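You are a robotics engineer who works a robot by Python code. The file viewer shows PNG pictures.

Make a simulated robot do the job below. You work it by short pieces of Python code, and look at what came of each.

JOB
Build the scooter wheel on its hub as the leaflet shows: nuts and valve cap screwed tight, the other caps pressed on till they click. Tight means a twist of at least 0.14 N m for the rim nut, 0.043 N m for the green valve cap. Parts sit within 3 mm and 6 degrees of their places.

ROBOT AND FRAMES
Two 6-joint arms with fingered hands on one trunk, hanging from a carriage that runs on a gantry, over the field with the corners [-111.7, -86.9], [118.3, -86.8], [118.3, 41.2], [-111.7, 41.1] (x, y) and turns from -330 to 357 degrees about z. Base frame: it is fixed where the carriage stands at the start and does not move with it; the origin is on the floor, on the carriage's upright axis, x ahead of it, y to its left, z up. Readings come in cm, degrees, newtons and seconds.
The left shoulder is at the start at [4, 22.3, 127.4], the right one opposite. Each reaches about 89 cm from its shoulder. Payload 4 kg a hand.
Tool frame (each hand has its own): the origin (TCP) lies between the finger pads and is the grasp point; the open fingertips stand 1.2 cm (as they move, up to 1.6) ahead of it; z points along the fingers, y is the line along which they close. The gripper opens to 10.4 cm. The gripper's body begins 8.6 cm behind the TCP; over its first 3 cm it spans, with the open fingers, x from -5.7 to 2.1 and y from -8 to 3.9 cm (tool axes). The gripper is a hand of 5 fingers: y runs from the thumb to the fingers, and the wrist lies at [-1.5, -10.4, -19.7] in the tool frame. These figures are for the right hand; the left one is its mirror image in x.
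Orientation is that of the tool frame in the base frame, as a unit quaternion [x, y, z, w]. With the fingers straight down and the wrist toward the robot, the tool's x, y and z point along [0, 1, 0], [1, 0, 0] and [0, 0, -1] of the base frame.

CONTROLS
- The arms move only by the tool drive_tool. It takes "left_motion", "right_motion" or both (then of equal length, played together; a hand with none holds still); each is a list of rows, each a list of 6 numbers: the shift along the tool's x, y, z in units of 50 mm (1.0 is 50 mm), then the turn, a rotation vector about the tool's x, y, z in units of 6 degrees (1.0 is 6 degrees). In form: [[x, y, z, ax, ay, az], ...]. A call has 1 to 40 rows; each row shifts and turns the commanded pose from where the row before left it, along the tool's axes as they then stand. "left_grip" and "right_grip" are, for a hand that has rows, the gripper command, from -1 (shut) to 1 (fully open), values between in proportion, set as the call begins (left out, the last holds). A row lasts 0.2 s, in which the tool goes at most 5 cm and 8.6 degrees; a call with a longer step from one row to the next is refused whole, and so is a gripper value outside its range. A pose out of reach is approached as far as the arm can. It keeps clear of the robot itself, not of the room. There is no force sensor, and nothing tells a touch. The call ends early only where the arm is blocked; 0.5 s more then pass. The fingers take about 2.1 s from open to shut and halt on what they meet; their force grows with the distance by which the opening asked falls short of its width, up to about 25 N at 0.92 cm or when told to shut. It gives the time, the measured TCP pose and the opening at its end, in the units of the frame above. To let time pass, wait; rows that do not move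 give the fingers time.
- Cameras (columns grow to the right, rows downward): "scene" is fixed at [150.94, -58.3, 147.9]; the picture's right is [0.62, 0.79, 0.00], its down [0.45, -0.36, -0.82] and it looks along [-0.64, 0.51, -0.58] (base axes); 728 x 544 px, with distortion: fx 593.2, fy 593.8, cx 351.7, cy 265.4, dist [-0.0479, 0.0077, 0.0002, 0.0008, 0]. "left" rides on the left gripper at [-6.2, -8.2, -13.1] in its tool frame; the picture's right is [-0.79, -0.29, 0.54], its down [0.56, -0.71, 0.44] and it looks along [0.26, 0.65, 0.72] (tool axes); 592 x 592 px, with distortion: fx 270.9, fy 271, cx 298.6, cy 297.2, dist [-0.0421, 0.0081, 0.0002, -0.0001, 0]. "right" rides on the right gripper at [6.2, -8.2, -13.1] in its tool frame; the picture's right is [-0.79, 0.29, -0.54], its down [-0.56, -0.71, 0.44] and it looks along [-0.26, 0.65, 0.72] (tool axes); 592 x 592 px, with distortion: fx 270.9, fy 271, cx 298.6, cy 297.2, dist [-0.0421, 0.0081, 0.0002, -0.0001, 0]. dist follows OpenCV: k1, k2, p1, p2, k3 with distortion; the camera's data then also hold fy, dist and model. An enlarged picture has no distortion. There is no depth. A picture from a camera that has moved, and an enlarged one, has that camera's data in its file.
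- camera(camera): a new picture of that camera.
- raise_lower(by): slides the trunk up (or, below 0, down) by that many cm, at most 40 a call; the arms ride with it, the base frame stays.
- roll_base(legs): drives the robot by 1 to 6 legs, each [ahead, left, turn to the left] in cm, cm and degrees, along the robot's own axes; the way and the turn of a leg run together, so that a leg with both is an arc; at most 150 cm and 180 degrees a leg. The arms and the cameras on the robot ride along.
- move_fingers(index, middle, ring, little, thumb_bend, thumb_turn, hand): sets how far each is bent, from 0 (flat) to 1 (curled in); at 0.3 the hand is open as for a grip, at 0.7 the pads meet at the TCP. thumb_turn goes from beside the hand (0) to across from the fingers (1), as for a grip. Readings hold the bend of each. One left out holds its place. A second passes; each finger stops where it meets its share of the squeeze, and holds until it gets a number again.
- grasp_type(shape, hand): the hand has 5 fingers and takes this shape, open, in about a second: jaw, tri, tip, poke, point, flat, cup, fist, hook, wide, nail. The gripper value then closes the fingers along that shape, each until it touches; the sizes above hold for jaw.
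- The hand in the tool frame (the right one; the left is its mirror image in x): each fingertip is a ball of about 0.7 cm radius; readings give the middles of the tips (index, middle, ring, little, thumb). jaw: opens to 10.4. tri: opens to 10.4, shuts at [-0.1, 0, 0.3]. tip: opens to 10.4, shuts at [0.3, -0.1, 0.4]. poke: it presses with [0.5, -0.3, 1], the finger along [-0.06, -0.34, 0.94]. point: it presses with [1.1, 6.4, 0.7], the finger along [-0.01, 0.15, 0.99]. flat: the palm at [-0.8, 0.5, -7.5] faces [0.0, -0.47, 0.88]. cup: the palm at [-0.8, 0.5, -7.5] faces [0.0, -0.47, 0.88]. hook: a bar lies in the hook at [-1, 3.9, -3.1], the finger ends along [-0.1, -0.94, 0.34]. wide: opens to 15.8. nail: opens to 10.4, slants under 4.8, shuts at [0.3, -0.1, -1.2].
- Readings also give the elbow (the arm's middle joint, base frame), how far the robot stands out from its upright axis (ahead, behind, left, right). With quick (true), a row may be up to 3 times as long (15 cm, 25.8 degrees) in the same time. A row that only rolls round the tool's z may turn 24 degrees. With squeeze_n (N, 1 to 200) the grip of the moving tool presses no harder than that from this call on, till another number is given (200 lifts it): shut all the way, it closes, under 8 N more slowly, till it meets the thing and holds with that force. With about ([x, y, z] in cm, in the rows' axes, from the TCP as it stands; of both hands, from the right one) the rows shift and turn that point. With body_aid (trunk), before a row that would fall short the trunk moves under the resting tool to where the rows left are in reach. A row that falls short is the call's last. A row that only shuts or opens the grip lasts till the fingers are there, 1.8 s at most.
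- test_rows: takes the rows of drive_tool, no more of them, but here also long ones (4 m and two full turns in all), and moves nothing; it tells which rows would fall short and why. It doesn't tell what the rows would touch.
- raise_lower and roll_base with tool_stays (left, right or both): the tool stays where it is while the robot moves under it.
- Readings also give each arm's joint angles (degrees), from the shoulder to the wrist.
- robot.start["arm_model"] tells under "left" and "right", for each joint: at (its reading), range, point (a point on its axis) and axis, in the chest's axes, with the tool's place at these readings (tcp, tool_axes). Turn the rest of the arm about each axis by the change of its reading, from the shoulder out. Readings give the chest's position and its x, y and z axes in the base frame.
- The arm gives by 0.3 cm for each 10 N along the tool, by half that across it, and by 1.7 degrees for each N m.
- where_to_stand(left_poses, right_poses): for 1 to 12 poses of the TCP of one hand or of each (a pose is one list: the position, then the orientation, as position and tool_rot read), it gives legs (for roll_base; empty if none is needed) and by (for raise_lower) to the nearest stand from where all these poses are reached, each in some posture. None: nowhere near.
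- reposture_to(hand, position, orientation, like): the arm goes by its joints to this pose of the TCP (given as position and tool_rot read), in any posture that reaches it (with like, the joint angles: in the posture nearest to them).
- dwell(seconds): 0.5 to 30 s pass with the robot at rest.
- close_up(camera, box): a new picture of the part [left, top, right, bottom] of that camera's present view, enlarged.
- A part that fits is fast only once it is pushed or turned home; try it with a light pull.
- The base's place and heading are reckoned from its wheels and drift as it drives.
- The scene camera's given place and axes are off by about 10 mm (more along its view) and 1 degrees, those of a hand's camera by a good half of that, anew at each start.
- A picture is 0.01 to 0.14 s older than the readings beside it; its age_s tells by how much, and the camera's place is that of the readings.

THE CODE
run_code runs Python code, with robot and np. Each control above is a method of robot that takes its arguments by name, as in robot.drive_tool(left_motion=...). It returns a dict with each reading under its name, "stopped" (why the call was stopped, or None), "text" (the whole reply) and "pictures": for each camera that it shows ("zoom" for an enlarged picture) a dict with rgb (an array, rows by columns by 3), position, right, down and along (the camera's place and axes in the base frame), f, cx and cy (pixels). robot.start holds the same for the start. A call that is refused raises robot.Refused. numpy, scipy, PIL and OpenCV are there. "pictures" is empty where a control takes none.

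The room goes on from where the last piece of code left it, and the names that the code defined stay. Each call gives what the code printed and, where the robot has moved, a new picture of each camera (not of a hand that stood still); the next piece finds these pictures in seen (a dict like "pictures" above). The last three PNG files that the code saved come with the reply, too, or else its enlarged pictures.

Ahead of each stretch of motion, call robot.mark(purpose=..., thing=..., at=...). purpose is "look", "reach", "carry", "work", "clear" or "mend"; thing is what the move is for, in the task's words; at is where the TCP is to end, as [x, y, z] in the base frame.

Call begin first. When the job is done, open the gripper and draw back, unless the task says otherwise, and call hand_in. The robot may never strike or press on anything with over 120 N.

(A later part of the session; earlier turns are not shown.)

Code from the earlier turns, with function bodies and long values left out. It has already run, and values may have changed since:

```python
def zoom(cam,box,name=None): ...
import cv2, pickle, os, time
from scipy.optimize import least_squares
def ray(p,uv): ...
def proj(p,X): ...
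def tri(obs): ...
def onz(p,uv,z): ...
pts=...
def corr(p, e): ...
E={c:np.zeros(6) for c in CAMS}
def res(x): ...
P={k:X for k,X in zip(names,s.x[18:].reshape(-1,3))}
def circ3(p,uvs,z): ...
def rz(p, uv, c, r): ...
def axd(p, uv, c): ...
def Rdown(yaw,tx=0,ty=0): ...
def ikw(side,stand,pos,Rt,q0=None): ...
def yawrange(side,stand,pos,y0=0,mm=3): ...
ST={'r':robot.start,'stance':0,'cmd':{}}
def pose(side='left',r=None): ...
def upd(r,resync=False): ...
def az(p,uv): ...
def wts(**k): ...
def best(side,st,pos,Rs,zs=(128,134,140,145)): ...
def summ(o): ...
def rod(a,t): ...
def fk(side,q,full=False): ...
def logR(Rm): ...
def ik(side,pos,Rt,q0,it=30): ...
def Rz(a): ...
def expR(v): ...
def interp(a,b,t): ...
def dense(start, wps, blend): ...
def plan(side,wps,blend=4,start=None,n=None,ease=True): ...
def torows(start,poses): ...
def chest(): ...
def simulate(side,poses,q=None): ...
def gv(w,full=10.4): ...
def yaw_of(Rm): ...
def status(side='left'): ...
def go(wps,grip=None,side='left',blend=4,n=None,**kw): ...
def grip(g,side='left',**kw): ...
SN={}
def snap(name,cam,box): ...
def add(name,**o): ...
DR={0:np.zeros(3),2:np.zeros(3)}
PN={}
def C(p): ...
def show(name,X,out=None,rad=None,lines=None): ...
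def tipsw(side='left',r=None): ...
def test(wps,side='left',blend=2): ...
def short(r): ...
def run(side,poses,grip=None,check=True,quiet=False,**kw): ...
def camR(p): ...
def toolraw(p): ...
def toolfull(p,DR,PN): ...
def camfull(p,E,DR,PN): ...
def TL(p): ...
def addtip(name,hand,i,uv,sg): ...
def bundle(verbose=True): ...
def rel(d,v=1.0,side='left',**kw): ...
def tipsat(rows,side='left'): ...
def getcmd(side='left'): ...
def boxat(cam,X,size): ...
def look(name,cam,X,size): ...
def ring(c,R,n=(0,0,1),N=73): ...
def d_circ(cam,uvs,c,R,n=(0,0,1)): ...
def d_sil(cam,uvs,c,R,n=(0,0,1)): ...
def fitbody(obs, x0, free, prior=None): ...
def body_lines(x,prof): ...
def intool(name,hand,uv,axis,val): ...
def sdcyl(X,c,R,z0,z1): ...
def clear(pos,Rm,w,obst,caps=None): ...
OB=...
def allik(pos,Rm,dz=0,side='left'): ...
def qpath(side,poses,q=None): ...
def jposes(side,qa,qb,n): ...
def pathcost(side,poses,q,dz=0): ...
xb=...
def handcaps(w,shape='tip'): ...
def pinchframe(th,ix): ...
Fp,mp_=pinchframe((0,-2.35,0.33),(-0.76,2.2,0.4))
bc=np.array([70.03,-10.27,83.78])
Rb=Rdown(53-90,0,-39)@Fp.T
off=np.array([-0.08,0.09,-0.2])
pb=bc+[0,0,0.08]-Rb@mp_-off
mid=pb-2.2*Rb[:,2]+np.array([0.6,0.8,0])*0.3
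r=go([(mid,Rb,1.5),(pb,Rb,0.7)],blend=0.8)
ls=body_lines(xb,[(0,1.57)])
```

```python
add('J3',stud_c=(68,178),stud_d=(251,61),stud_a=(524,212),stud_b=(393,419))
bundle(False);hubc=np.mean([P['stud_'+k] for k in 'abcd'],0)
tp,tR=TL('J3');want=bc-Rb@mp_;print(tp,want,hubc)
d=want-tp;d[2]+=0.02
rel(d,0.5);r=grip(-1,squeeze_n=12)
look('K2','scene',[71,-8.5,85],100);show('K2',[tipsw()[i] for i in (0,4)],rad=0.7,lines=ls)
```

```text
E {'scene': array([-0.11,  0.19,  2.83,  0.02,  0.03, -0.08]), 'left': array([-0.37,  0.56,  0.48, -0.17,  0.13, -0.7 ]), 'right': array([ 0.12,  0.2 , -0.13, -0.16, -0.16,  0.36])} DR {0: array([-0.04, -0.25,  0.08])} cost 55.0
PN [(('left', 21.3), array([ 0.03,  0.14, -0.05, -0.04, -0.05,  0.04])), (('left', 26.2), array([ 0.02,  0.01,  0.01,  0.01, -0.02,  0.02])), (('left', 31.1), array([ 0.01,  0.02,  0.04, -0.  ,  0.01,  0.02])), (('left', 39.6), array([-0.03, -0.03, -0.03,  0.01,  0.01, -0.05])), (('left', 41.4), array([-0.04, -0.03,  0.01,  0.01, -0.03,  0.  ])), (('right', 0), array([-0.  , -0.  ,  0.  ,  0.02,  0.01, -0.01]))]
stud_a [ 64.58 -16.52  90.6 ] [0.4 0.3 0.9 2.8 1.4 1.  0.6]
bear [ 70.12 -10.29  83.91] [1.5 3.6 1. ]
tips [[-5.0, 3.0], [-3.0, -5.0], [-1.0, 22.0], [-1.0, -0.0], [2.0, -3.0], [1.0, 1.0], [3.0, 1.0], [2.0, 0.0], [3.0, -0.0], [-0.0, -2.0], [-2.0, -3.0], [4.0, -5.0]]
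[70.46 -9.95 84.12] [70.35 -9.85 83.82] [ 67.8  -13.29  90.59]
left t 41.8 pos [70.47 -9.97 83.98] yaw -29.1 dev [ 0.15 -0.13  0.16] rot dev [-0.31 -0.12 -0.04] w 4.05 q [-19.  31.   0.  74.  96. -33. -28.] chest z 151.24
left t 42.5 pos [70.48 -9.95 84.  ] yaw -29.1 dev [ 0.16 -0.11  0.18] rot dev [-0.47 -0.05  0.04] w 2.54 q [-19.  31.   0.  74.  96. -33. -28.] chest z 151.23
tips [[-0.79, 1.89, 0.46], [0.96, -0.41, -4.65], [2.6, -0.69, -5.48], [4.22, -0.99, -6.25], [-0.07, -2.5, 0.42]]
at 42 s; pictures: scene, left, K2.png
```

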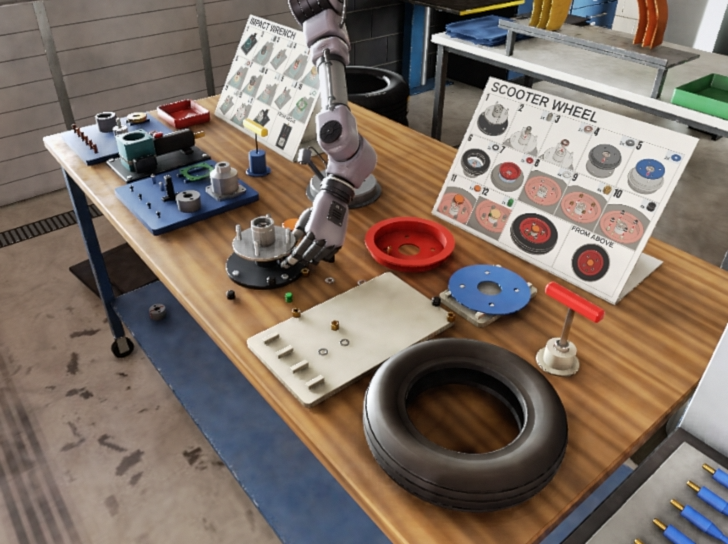

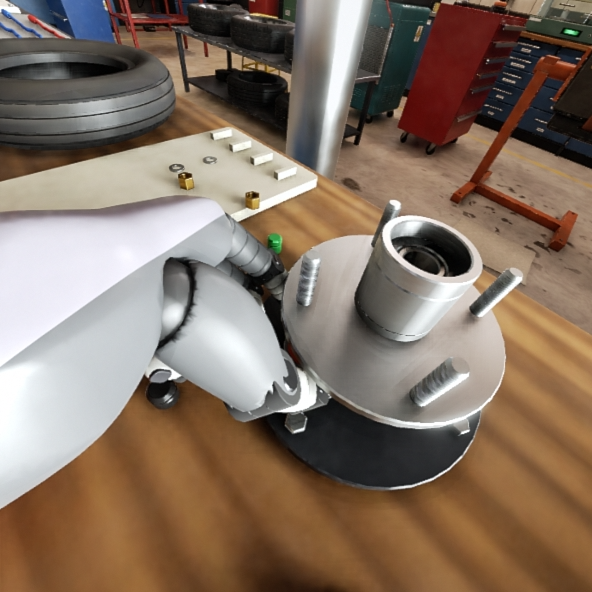

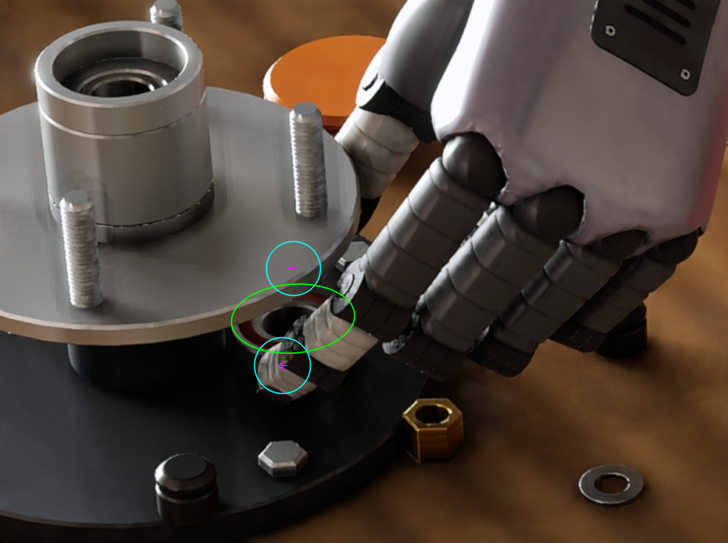

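```python
c=ST['cmd']['left'];u=np.array([0.6,0.8,0]);tb=np.array([-0.43,-0.3,0.44])
for dy in (0,-12,-25):
    Rh=Rz(dy)@Rb;tg=np.array([hubc[0],hubc[1],92.95])-Rh@tb
    wps=[(c[0]+[0,0,0.9]+0.6*u,Rb,0.8),(c[0]+5.2*u+[0,0,2.6],Rb,1.5),(c[0]+5.5*u+[0,0,10.3],Rz(dy/2)@Rb,2.2),(tg+[0,0,0.9],Rh,2),(tg,Rh,0.8)]
    cs,info=pathcost('left',plan('left',wps,1.5),ST['r']['left_joint angles']);print(dy,cs,info and (info['smin'],info['jump'],info['qs'][-1]),test(wps,blend=1.5)[:60])
```

```text
0 153.0143097077082 (np.float64(0.141), 9, array([-33.,  34.,   0., 103.,  67., -28.,   9.])) every row is in reach
left fingertips at the last pose, as n
-12 116.89162305877832 (np.float64(0.187), 6, array([-28.,  38.,   0.,  99.,  81., -37.,  -8.])) every row is in reach
left fingertips at the last pose, as n
-25 104.19369224230282 (np.float64(0.187), 5, array([-21.,  38.,   0.,  94.,  87., -51., -21.])) every row is in reach
left fingertips at the last pose, as n
at 42 s; pictures: scene
```

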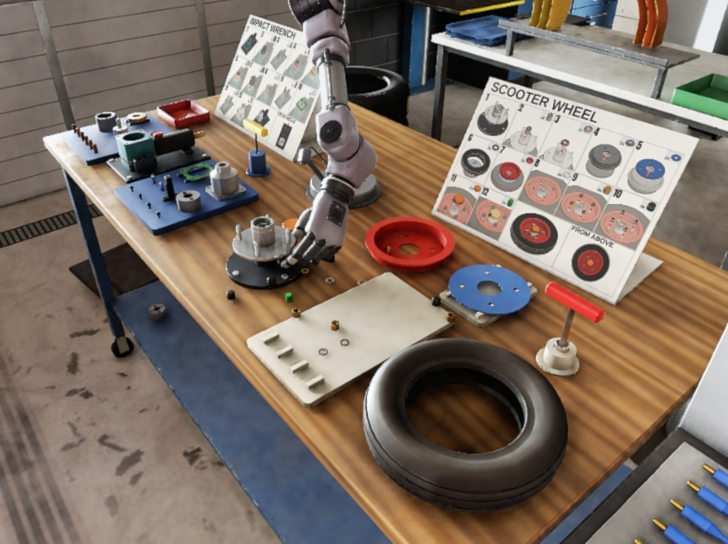

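```python
dy=-12;Rh=Rz(dy)@Rb;tg=np.array([hubc[0],hubc[1],93.0])-Rh@tb
robot.mark(purpose='carry',thing='bearing into the hub seat',at=(tg-[0,0,0.6]).tolist())
wps=[(c[0]+[0,0,0.9]+0.6*u,Rb,0.8),(c[0]+5.2*u+[0,0,2.6],Rb,1.5),(c[0]+5.5*u+[0,0,10.3],Rz(dy/2)@Rb,2.2),(tg+[0,0,0.9],Rh,2),(tg,Rh,0.8)]
r=go(wps,blend=1.5);print(r['left_fingertips'])
look('L1','left',[hubc[0],hubc[1],92.3],110);look('L2','scene',[hubc[0],hubc[1],91],100);look('L3','left',[hubc[0],hubc[1],89],260)
```

```text
left t 46.0 pos [ 68.39 -13.12  93.04] yaw -40.9 dev [-0.05 -0.09 -0.01] rot dev [0.08 0.13 0.17] w 1.54 q [-28.  37.   0.  99.  80. -38.  -8.] chest z 151.23
[[-0.59, 0.16, 0.1], [1.0, -0.25, -5.74], [2.71, -0.37, -6.5], [4.34, -0.7, -7.0], [-0.04, -1.06, 0.03]]
at 47 s; pictures: scene, left, L1.png, L2.png, L3.png
```

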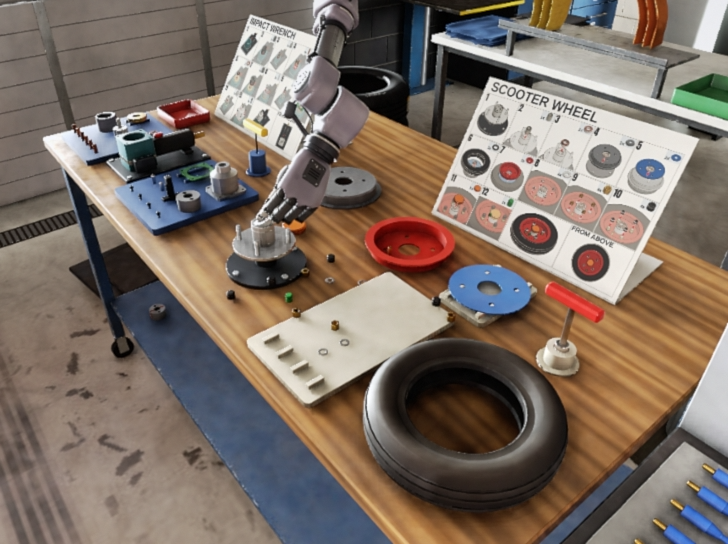

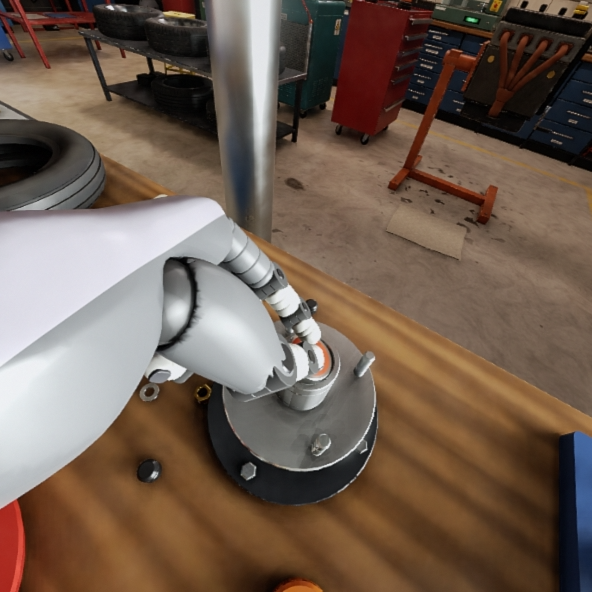

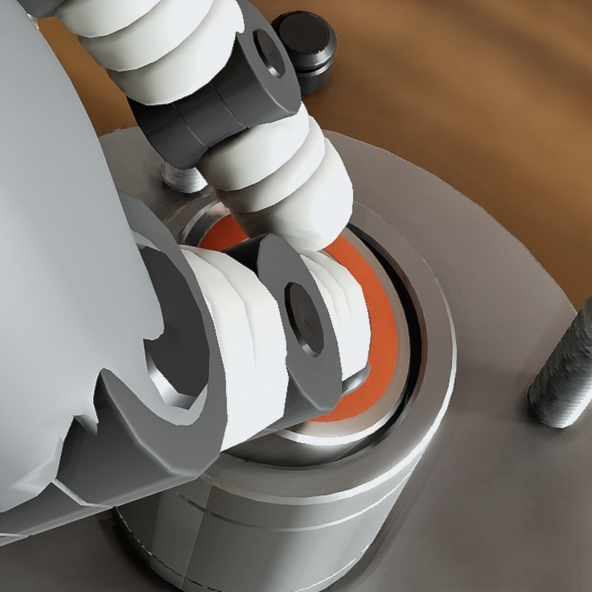

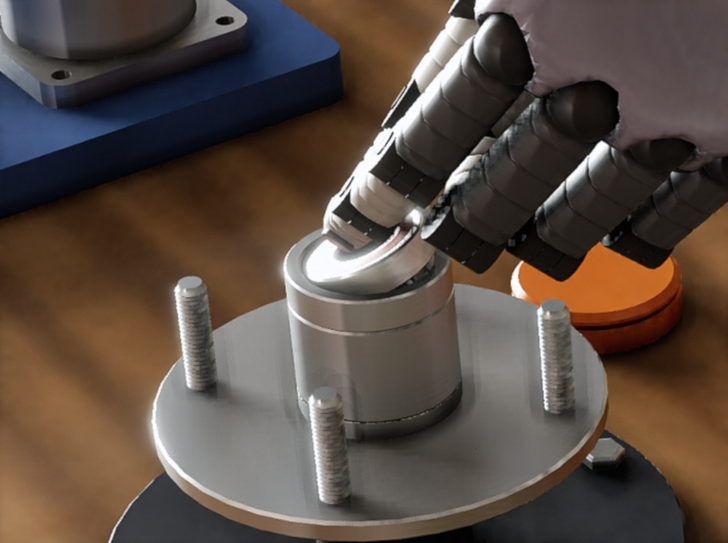

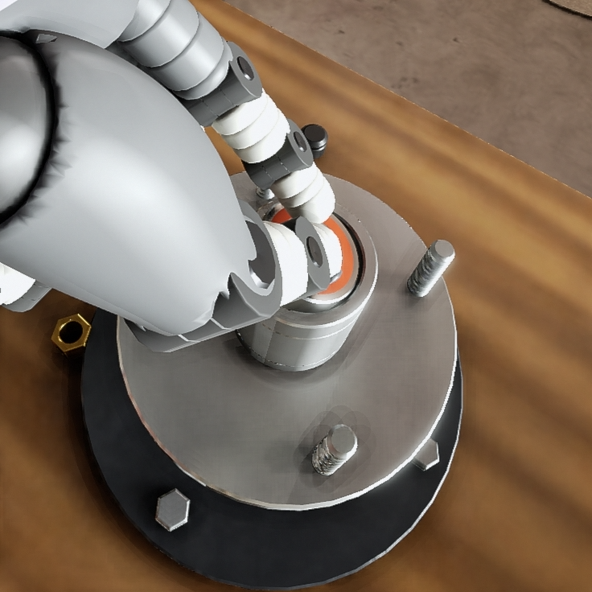

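```python
add('L3',stud_a=(443,248),stud_b=(342,440),bolt1=(171,509),nut1=(69,332),cap1_top=(314,135))
def loc(name,obs=None):
    p=SN[name];o=[(P[k],uv) for k in pts if k in P for q,uv in pts[k] if q['key']==p['key'] and q is p]+(obs or [])
    X=np.array([a for a,b in o]);U=np.array([b for a,b in o],float)
    def res(n): return np.r_[((proj(camfull(p,E,DR,{p['key']:n}),X)-U)/1.2).ravel(),n/np.array([.07]*3+[.12]*3)]
    s=least_squares(res,np.zeros(6),loss='soft_l1',f_scale=1.5);PN[p['key']]=s.x;print('loc',s.x,'res px',np.round(s.fun[:-6]*1.2,1));return TL(name)
tp,tR=loc('L3');print(tp)
xb=fitbody([('L1','c',0,1.6,[(411,350),(400,400),(370,432),(320,446),(280,437),(395,290),(365,245),(215,202),(187,225)]),('L2','c',0,1.6,[(306,270),(320,285),(350,280),(385,262),(412,235),(418,213),(315,245)]),('L2','c',-0.9,1.6,[(375,294),(410,277),(435,250)])],[67.8,-13.3,92.2,15,-20,0],[0,1,2,3,4])
n=expR(np.radians([xb[3],xb[4],0]))[:,2];print(n,np.degrees(np.arctan2(-n[1],-n[0])))
ls=body_lines(xb,[(0,1.6),(-0.9,1.6)])+[ring([hubc[0],hubc[1],91.68],1.63)]
tips_=[tp+tR@np.array(t) for t in r['left_fingertips']];print(tips_[0],tips_[4])
show('L1',[],lines=ls);show('L2',[tips_[0],tips_[4]],rad=0.7,lines=ls)
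```

```text
loc [-0.02 -0.05  0.02 -0.06  0.   -0.02] res px [-0.1  0.5 -0.1 -0.2  0.  -1.5  1.4 -0.6 -0.3  0.8]
[ 68.37 -13.1   93.12]
fit [ 67.75 -13.37  91.97  15.4  -17.68   0.  ] res [ 0.5 -1.4 -2.5  0.6  1.6  0.1  0.  -1.9  0.8 -1.2  1.7  2.8  1.9 -1.9 -0.1  6.4 -9.6 -6.4 -3.1]
[-0.3  -0.26  0.92] 41.05023369576037
[ 68.17 -13.62  93.4 ] [ 67.54 -12.45  93.22]
at 47 s; pictures: L1.png, L2.png
```

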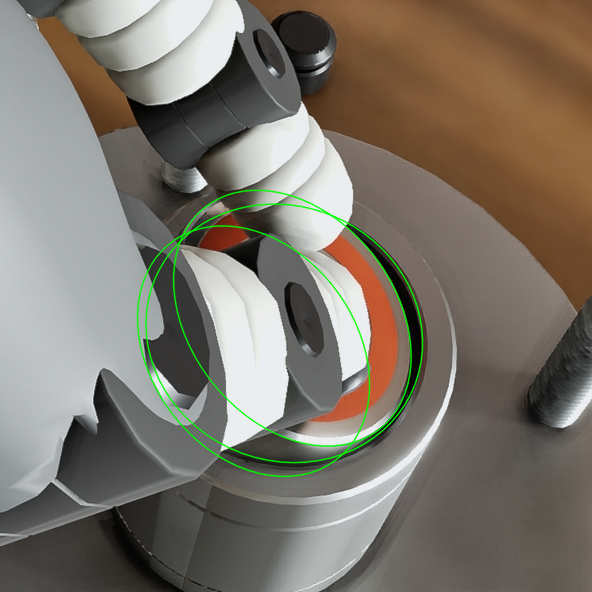

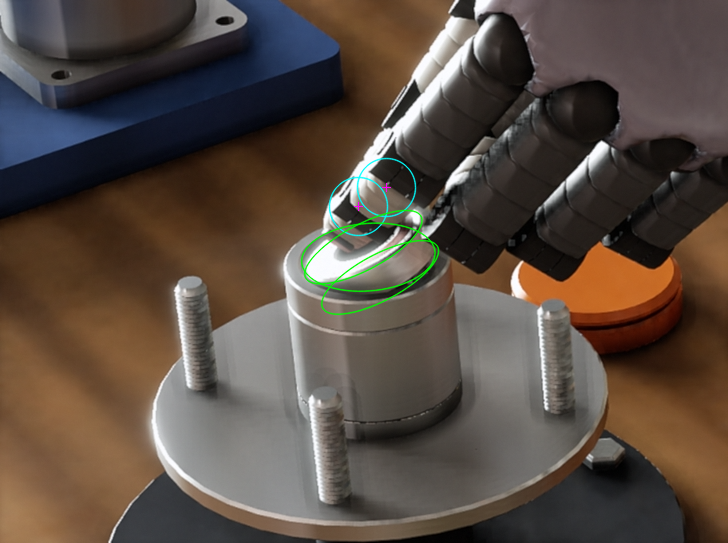

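```python
robot.mark(purpose='mend',thing='bearing, tilted in its seat',at=[68.7,-13.0,92.1])
c=ST['cmd']['left'];u=np.array([np.cos(np.radians(41)),np.sin(np.radians(41)),0]);v=np.array([u[1],-u[0],0])
p1=c[0]+0.72*u+0.12*v+[0,0,0.0];p2=p1-0.15*u+[0,0,-0.85]
r=go([(p1,c[1],0.6),(p2,c[1],0.25)],blend=0.1);print(r['left_fingertips'],r['left_grip_width'])
look('M1','left',[hubc[0],hubc[1],92.3],110);look('M2','scene',[hubc[0],hubc[1],91],100)
```

```text
left t 48.4 pos [ 69.08 -13.3   92.89] yaw -40.8 dev [ 0.14 -0.56  0.69] rot dev [-0.65  0.35  0.3 ] w 0.02 q [-26.  38.   0.  97.  83. -38. -10.] chest z 151.35
[[-0.58, 0.07, 0.41], [1.03, -0.31, -5.57], [2.64, -0.47, -6.32], [4.21, -0.88, -6.93], [-0.35, -0.8, 0.41]] 0.02
at 48 s; pictures: scene, left, M1.png, M2.png
```

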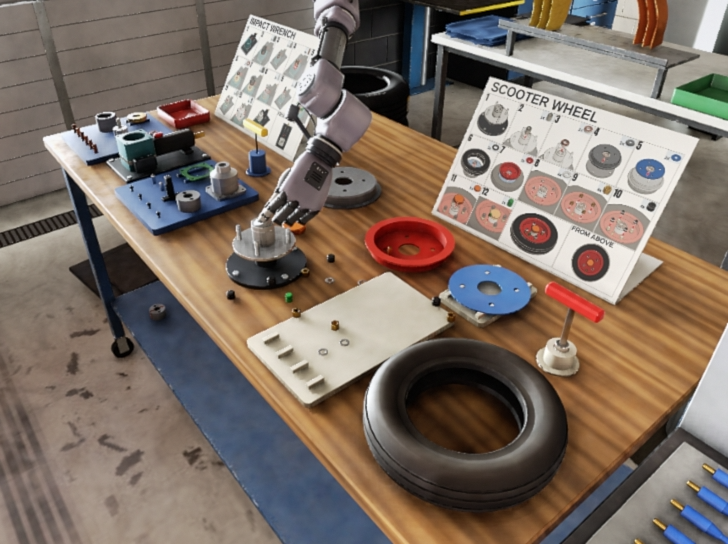

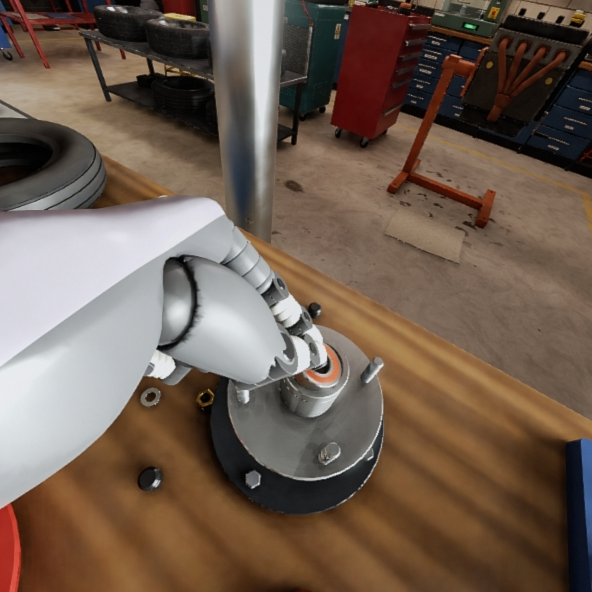

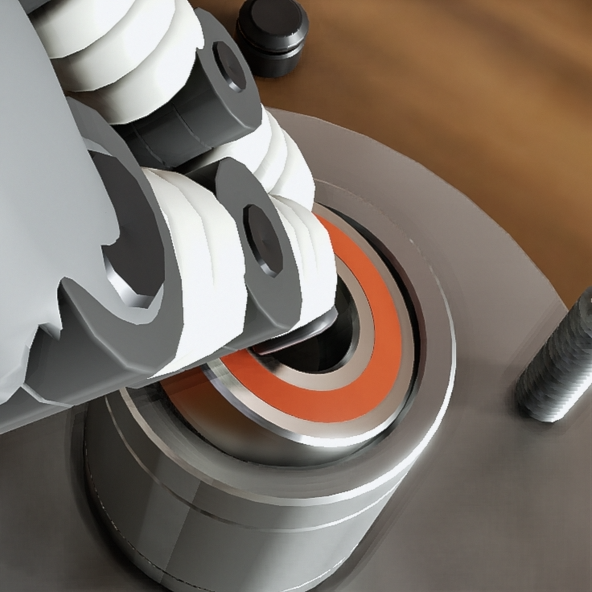

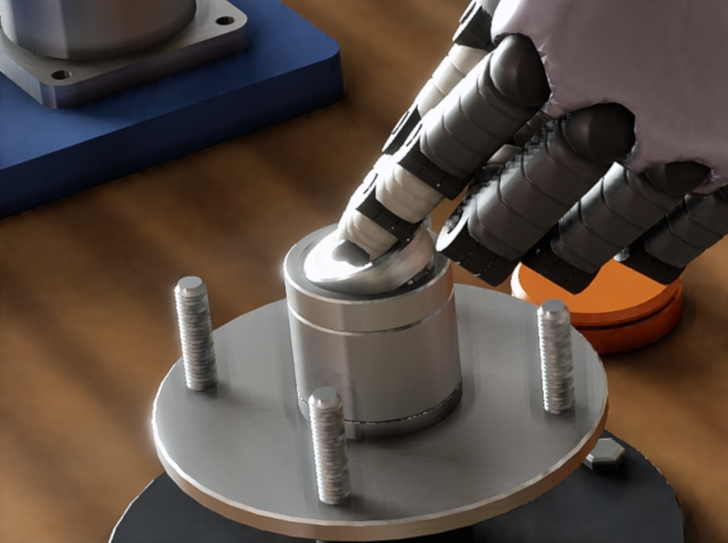

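```python
c=ST['cmd']['left'];Ru=Rdown(-56)
wps=[(c[0]+[0.6,0.4,2.6],c[1],1.2),(np.array([68.2,-13.0,96.2]),Ru,2)]
cs,info=pathcost('left',plan('left',wps,1),ST['r']['left_joint angles']);print(cs,info)
robot.mark(purpose='mend',thing='bearing, tilted in its seat',at=[67.9,-13.2,92])
r=go(wps,blend=1,grip=gv(4.5))
r=upd(robot.grasp_type(shape='nail',hand='left'));print(r['left_fingertips'],r['left_bend'],r['left_grip_width'])
look('N1','left',[hubc[0],hubc[1],92.3],110);look('N2','scene',[hubc[0],hubc[1],93],100)
```

```text
121.91881899649738 {'tot': 77, 'smin': np.float64(0.238), 'jump': 12, 'qs': [array([-27.,  38.,   0.,  97.,  83., -38., -10.]), array([-28.,  40.,   0.,  99.,  83., -37.,  -8.]), array([-30.,  41.,   0., 103.,  77., -36.,  -4.]), array([-31.,  39.,   0., 107.,  65., -36.,  -0.]), array([-32.,  36.,   0., 110.,  54., -38.,   2.]), array([-33.,  33.,   0., 113.,  44., -40.,   2.]), array([-33.,  29.,   0., 115.,  35., -43.,  -0.]), array([-33.,  25.,   0., 117.,  26., -45.,  -4.]), array([-33.,  22.,   0., 118.,  22., -46.,  -6.])]}
left t 50.7 pos [ 68.17 -13.02  96.23] yaw -56.0 dev [-0.03 -0.02  0.03] rot dev [-0.11 -0.03 -0.03] w 4.6 q [-33.  22.   0. 118.  22. -46.  -6.] chest z 151.37
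[[-1.12, 5.65, 0.43], [1.0, -0.4, -4.76], [2.67, -0.73, -5.55], [4.2, -0.88, -6.22], [0.04, -5.86, 0.16]] [0.31, 0.93, 0.95, 0.96, 0.33, 0.98] 9.77
at 54 s; pictures: scene, left, N1.png, N2.png
```

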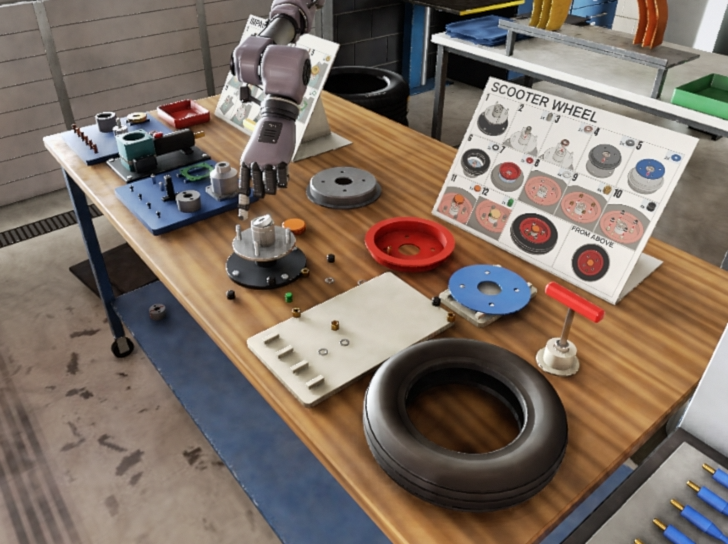

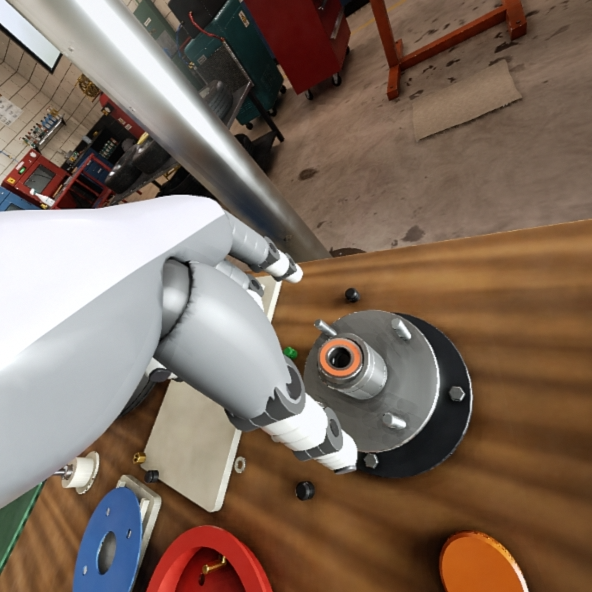

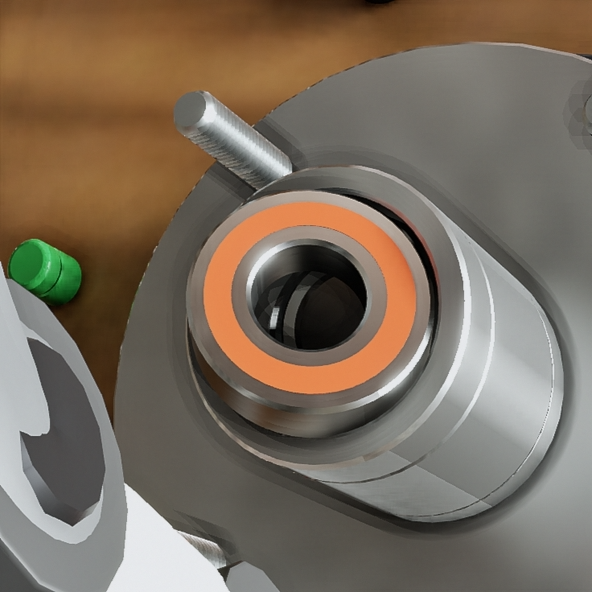

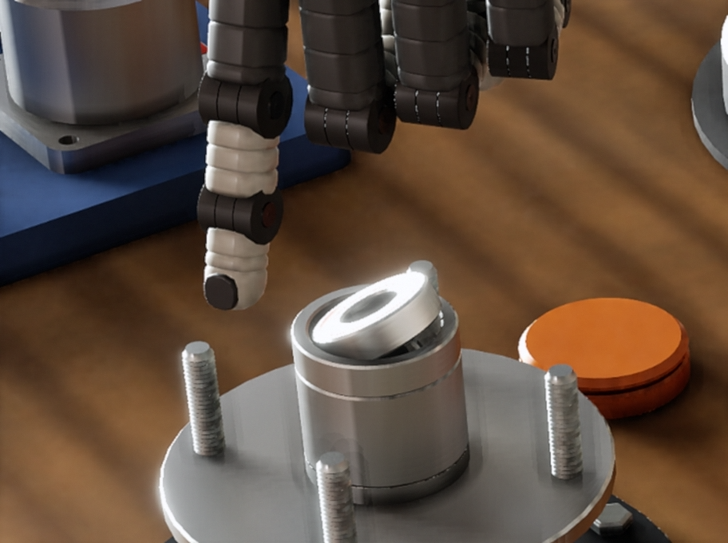

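```python
look('N3','left',[hubc[0],hubc[1],89],260)
r=grip(gv(4.3))
look('N4','left',pose()[0],130);look('N5','scene',pose()[0],100)
show('N4',[tipsw()[i] for i in (0,4)],rad=0.7);show('N5',[tipsw()[i] for i in (0,4)],rad=0.7)
```

```text
left t 59.3 pos [ 68.16 -13.03  96.2 ] yaw -55.9 dev [-0.04 -0.03  0.  ] rot dev [-0.14  0.08  0.08] w 4.25 q [-33.  23.   0. 118.  22. -46.  -6.] chest z 151.37
tips [[-0.83, 2.82, -1.25], [1.0, -0.4, -4.76], [2.67, -0.73, -5.55], [4.2, -0.88, -6.22], [0.0, -2.95, -1.29]]
at 59 s; pictures: scene, left, N3.png, N4.png, N5.png
```

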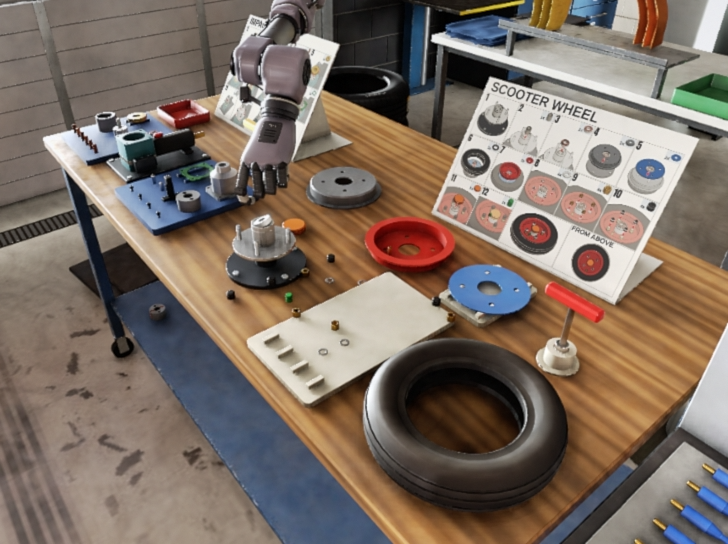

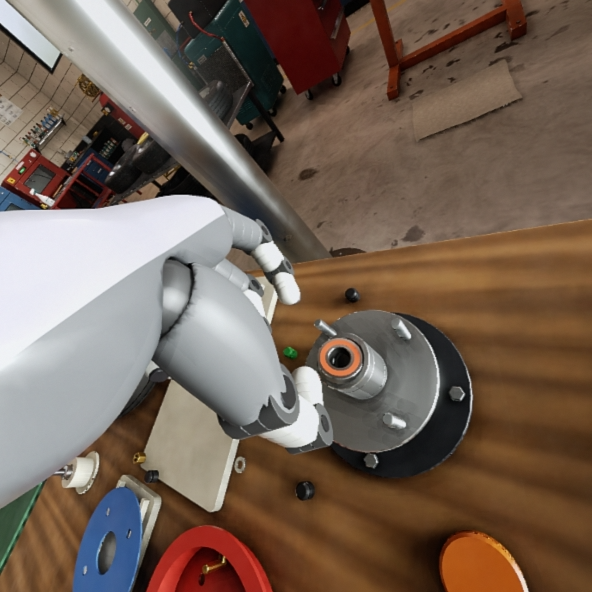

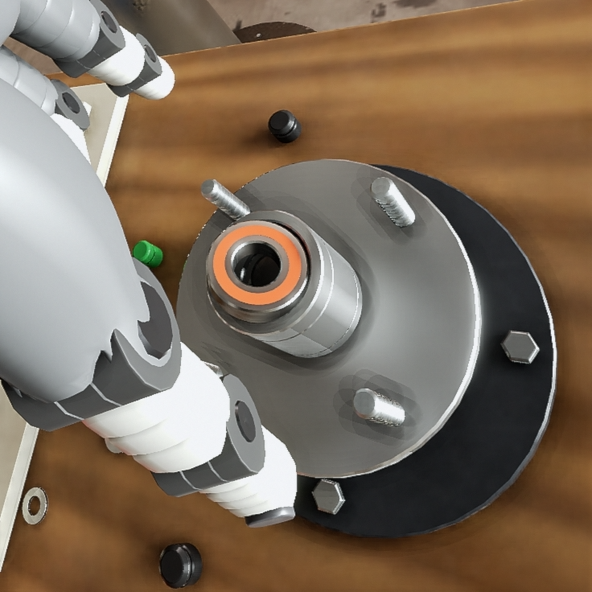

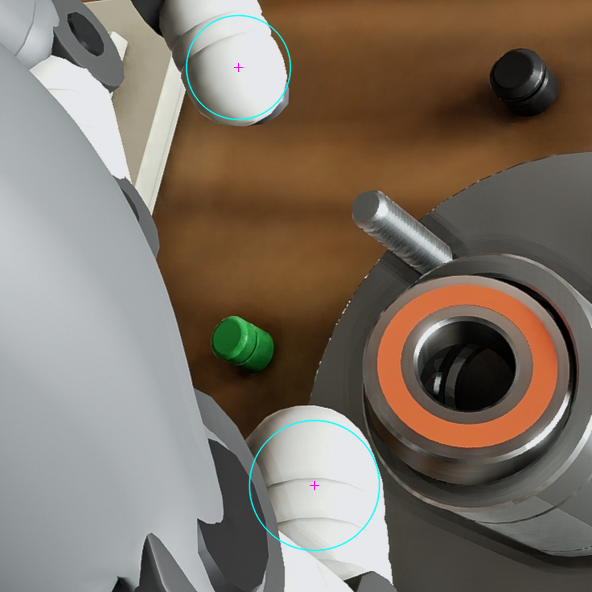

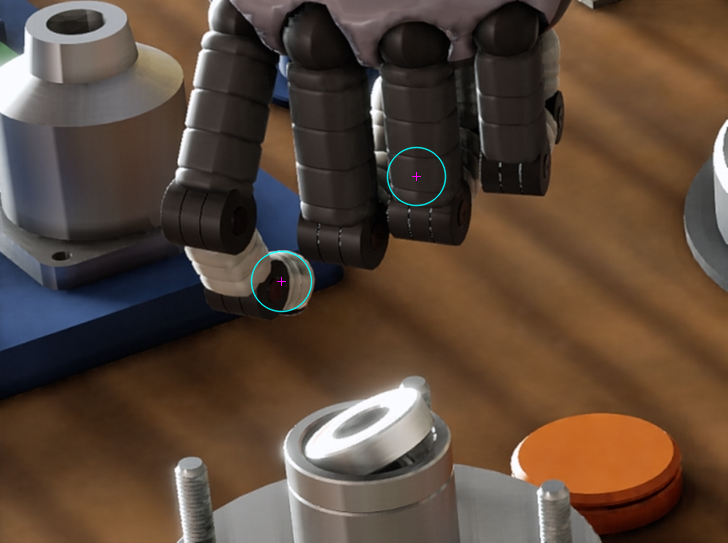

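```python
add('N3',stud_a=(382,187),stud_b=(365,401),stud_d=(210,188),bolt1=(327,495),cap1_top=(281,122),cap2_top=(174,565),wash1=(35,506),green_top=(142,251))
loc('N3')
def edgefit(name,c,R,n=(0,0,1),k=5,N=60,sign=0,ch=None,arc=(0,360),thr=8):
    p=SN[name];cam=C(p);im=p['rgb'].astype(float);g=im.mean(2) if ch is None else im@np.array(ch,float)
    g=cv2.GaussianBlur(g,(0,0),1.0);L=ring(c,R,n,361);out=[]
    for a in np.linspace(arc[0],arc[1],N,endpoint=False).astype(int)%360:
        uv=proj(cam,L[a])[0];t=proj(cam,L[a+1])[0]-uv;nn=np.array([t[1],-t[0]]);nn/=np.linalg.norm(nn)
        if nn@(uv-proj(cam,c)[0])<0: nn=-nn
        s=np.arange(-k,k+.01,.25);Q=uv+s[:,None]*nn
        if Q.min()<1 or Q[:,0].max()>g.shape[1]-2 or Q[:,1].max()>g.shape[0]-2: continue
        v=cv2.remap(g.astype(np.float32),Q[:,0].astype(np.float32)[None],Q[:,1].astype(np.float32)[None],cv2.INTER_LINEAR)[0]
        d=np.gradient(v,.25);d=np.abs(d) if sign==0 else sign*d;i=d.argmax()
        if 0<i<len(s)-1 and d[i]>thr: out.append(Q[i])
    return out
xb=fitbody([('N1','c',0,1.32,[(203,295),(416,295),(310,202),(310,394),(235,228),(385,228),(385,365),(235,362)]),('N2','c',0,1.55,[(311,337),(330,343),(375,325),(420,290),(426,276),(400,273),(350,296)])],[67.75,-13.37,91.97,15,-18,0],[0,1,2,3,4])
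n=expR(np.radians([xb[3],xb[4],0]))[:,2];print(n,np.degrees(np.arctan2(-n[1],-n[0])),np.degrees(np.arccos(n[2])))
ls=body_lines(xb,[(0,1.32),(-0.05,1.6),(-0.75,1.6)])+[ring([hubc[0],hubc[1],91.68],1.65)]
show('N1',[],lines=ls)
snap('N6','scene',[243,207,283,237]);show('N6',[],lines=ls,out='N6b')
```

```text
loc [ 0.03  0.06  0.04 -0.04  0.04 -0.03] res px [ -1.1   0.1   0.1   0.9  -0.5  -1.   -0.3  -0.1  -0.4  -0.5  -0.3   0.7  83.5 -71.1   0.1   1.4]
fit [ 67.74 -13.36  92.13  12.91 -20.57   0.  ] res [ 5.7  2.1  1.   4.1  3.3  3.4  1.6  3.   3.5  4.9  1.5 -1.8  0.1  1.9 -0.1]
[-0.35 -0.22  0.91] 32.11902914112867 24.283476385867875
at 59 s; pictures: N1.png, N6.png, N6b.png
```

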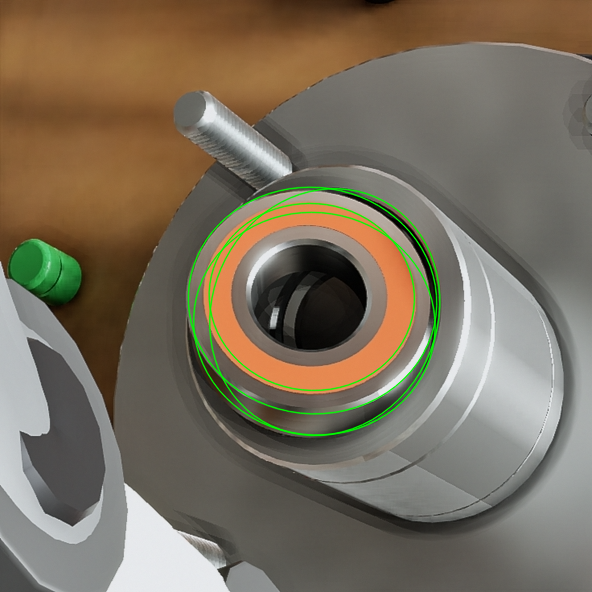

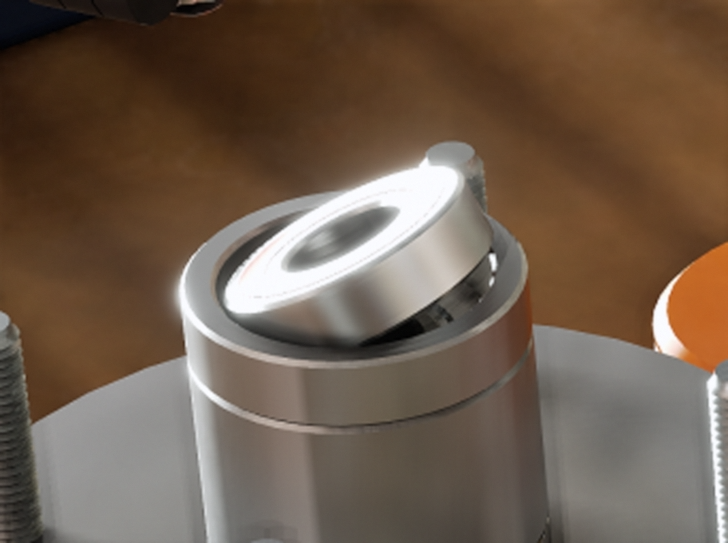

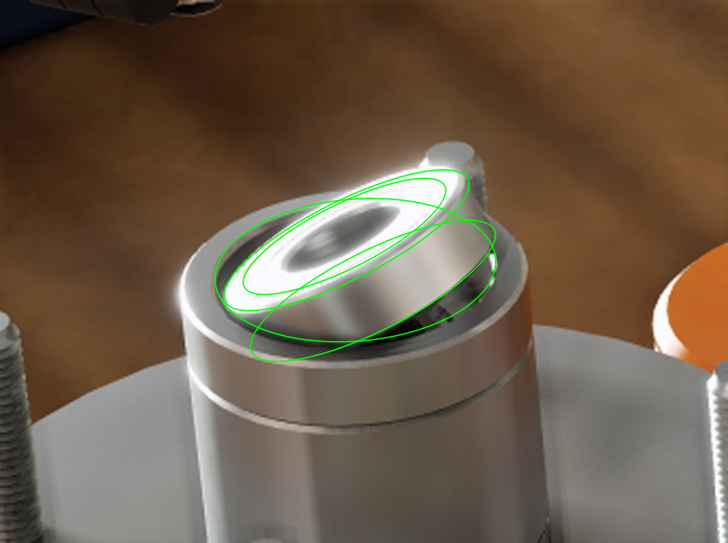

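```python
pts['wash2'].append(pts['wash1'].pop());tp,tR=loc('N3')
xb=fitbody([('N1','c',0,1.36,[(203,295),(416,295),(310,202),(310,394),(235,228),(385,228),(385,365),(235,362)]),('N2','c',0,1.55,[(311,337),(330,343),(375,325),(420,290),(426,276),(400,273),(350,296)])],[67.75,-13.37,91.97,15,-18,0],[0,1,2,3,4])
n=expR(np.radians([xb[3],xb[4],0]))[:,2];azh=np.degrees(np.arctan2(-n[1],-n[0]));u=np.array([np.cos(np.radians(azh)),np.sin(np.radians(azh)),0]);print(azh,tp-ST['cmd']['left'][0])
r=upd(robot.grasp_type(shape='tip',hand='left'))
Rp=Rdown(azh-90)@Fp.T;pc=np.array([xb[0],xb[1],92.42])+0.18*u;pp=pc-Rp@mp_
r=go([(pp+[0,0,1.6],Rp,0.6),(pp,Rp,0.5)],grip=gv(4.3),blend=0.3);print(r['left_fingertips'])
look('O1','left',[hubc[0],hubc[1],92.3],130);look('O2','scene',[hubc[0],hubc[1],92],70);look('O3','left',[hubc[0],hubc[1],89],260)
```

```text
loc [ 0.03  0.06  0.05 -0.02  0.02 -0.03] res px [-1.   0.1  0.2  0.7 -0.3 -1.1 -0.  -0.2 -0.3 -0.6  0.   0.4  0.5 -0.9  0.3  1.1]
fit [ 67.76 -13.36  92.13  14.89 -20.49   0.  ] res [ 1.8  0.1 -0.2  3.   0.5  2.1  0.2  0.5  3.6  2.6  0.1 -1.3 -0.2  0.6  0.1]
35.999396250493724 [-0.01  0.13  0.11]
left t 62.9 pos [ 68.14 -12.97  92.92] yaw -44.4 dev [-0.08  0.06  0.13] rot dev [0.11 0.14 0.16] w 4.24 q [-32.  14.   0. 110.  11. -40.   3.] chest z 151.37
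[[-0.8, 2.75, 0.44], [1.0, -0.4, -4.76], [2.5, -0.69, -5.54], [4.2, -0.88, -6.22], [0.04, -3.01, 0.37]]
at 63 s; pictures: scene, left, O1.png, O2.png, O3.png
```

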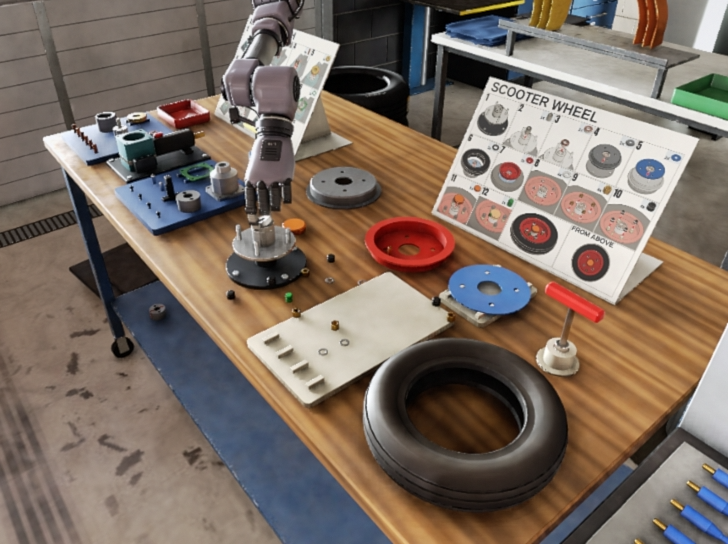

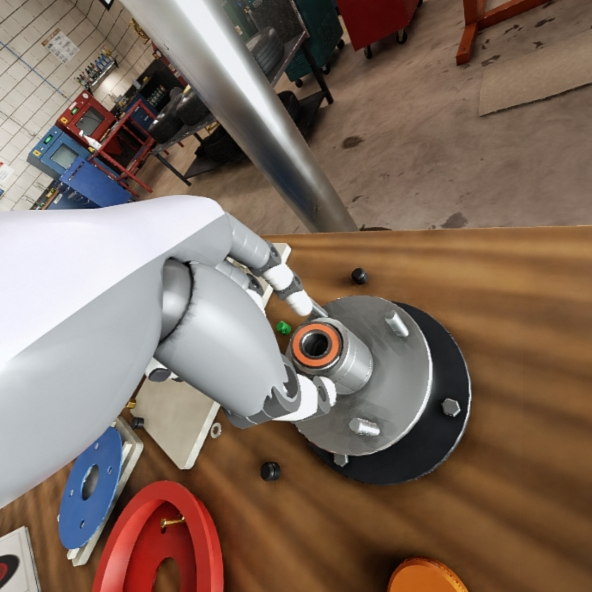

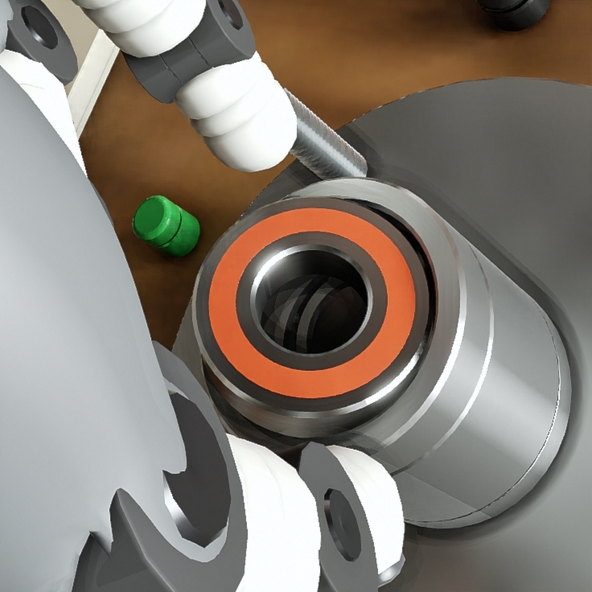

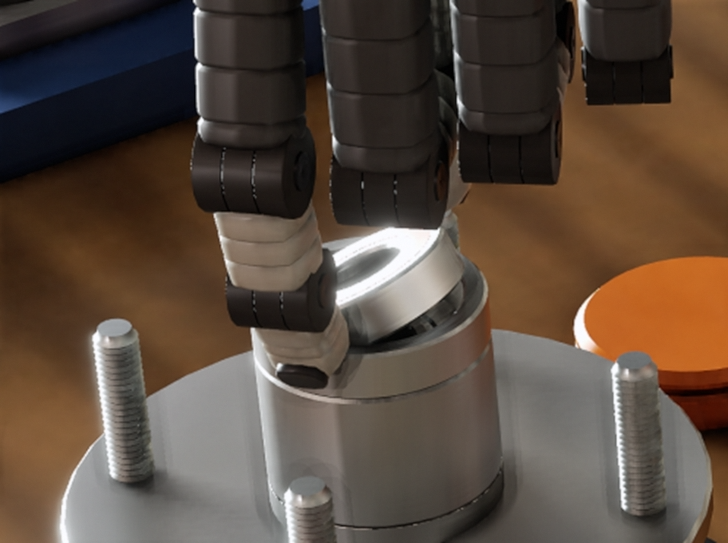

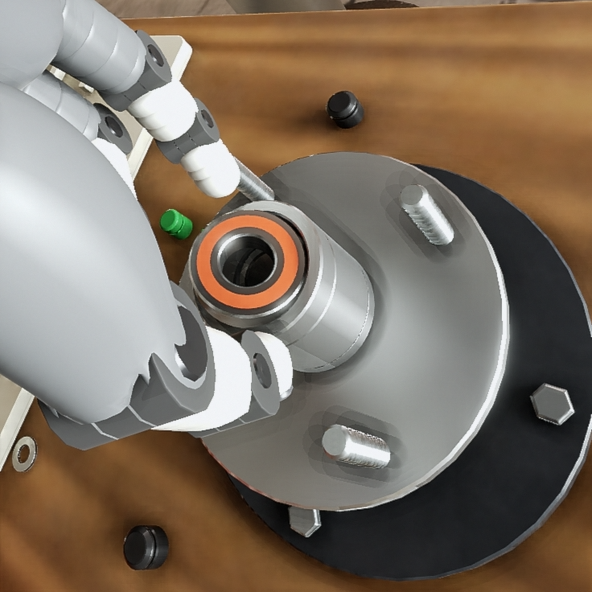

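```python
add('O3',stud_a=(412,195),stud_b=(334,440),cap1_top=(342,104),cap2_top=(139,548),wash2=(24,454),green_top=(170,220))
tp,tR=loc('O3');d=(pp+[0,0,-0.04])-tp;print(d)
rel(d,0.5);r=grip(-1,squeeze_n=15)
c=ST['cmd']['left']
if r['left_grip_width']>2.0:
    r=rel([0,0,2.0],0.6);print(r['left_fingertips'])
look('P1','left',[hubc[0],hubc[1],93.5],130);look('P2','scene',[hubc[0],hubc[1],93],70)
```

```text
loc [ 0.02 -0.01  0.03 -0.07 -0.09 -0.  ] res px [-0.3  0.3  1.4  0.4 -0.3 -0.1 -1.4 -1.1 -1.7 -0.6  1.1 -0.1]
[ 0.04 -0.06 -0.08]
left t 63.5 pos [ 68.42 -13.11  92.65] yaw -44.4 dev [ 0.16 -0.02 -0.05] rot dev [0.11 0.14 0.16] w 4.23 q [-31.  14.   0. 110.  11. -40.   3.] chest z 151.37
left t 65.0 pos [ 68.43 -13.35  92.92] yaw -44.2 dev [ 0.17 -0.26  0.22] rot dev [0.01 0.1  0.31] w 2.44 q [-31.  14.   0. 110.  11. -41.   3.] chest z 151.37
tips [[-0.65, 1.63, 0.39], [1.07, -0.4, -5.17], [2.59, -0.67, -5.96], [4.25, -0.86, -6.59], [-0.05, -1.79, 0.18]]
left t 66.5 pos [ 68.23 -13.12  94.66] yaw -44.4 dev [-0.03 -0.03 -0.04] rot dev [0.37 0.12 0.16] w 0.95 q [-32.  15.   0. 114.  10. -43.   5.] chest z 151.37
[[-0.53, 0.89, 0.41], [0.99, -0.38, -4.99], [2.68, -0.75, -5.72], [4.18, -0.9, -6.35], [0.08, -1.0, 0.12]]
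at 67 s; pictures: scene, left, P1.png, P2.png
```

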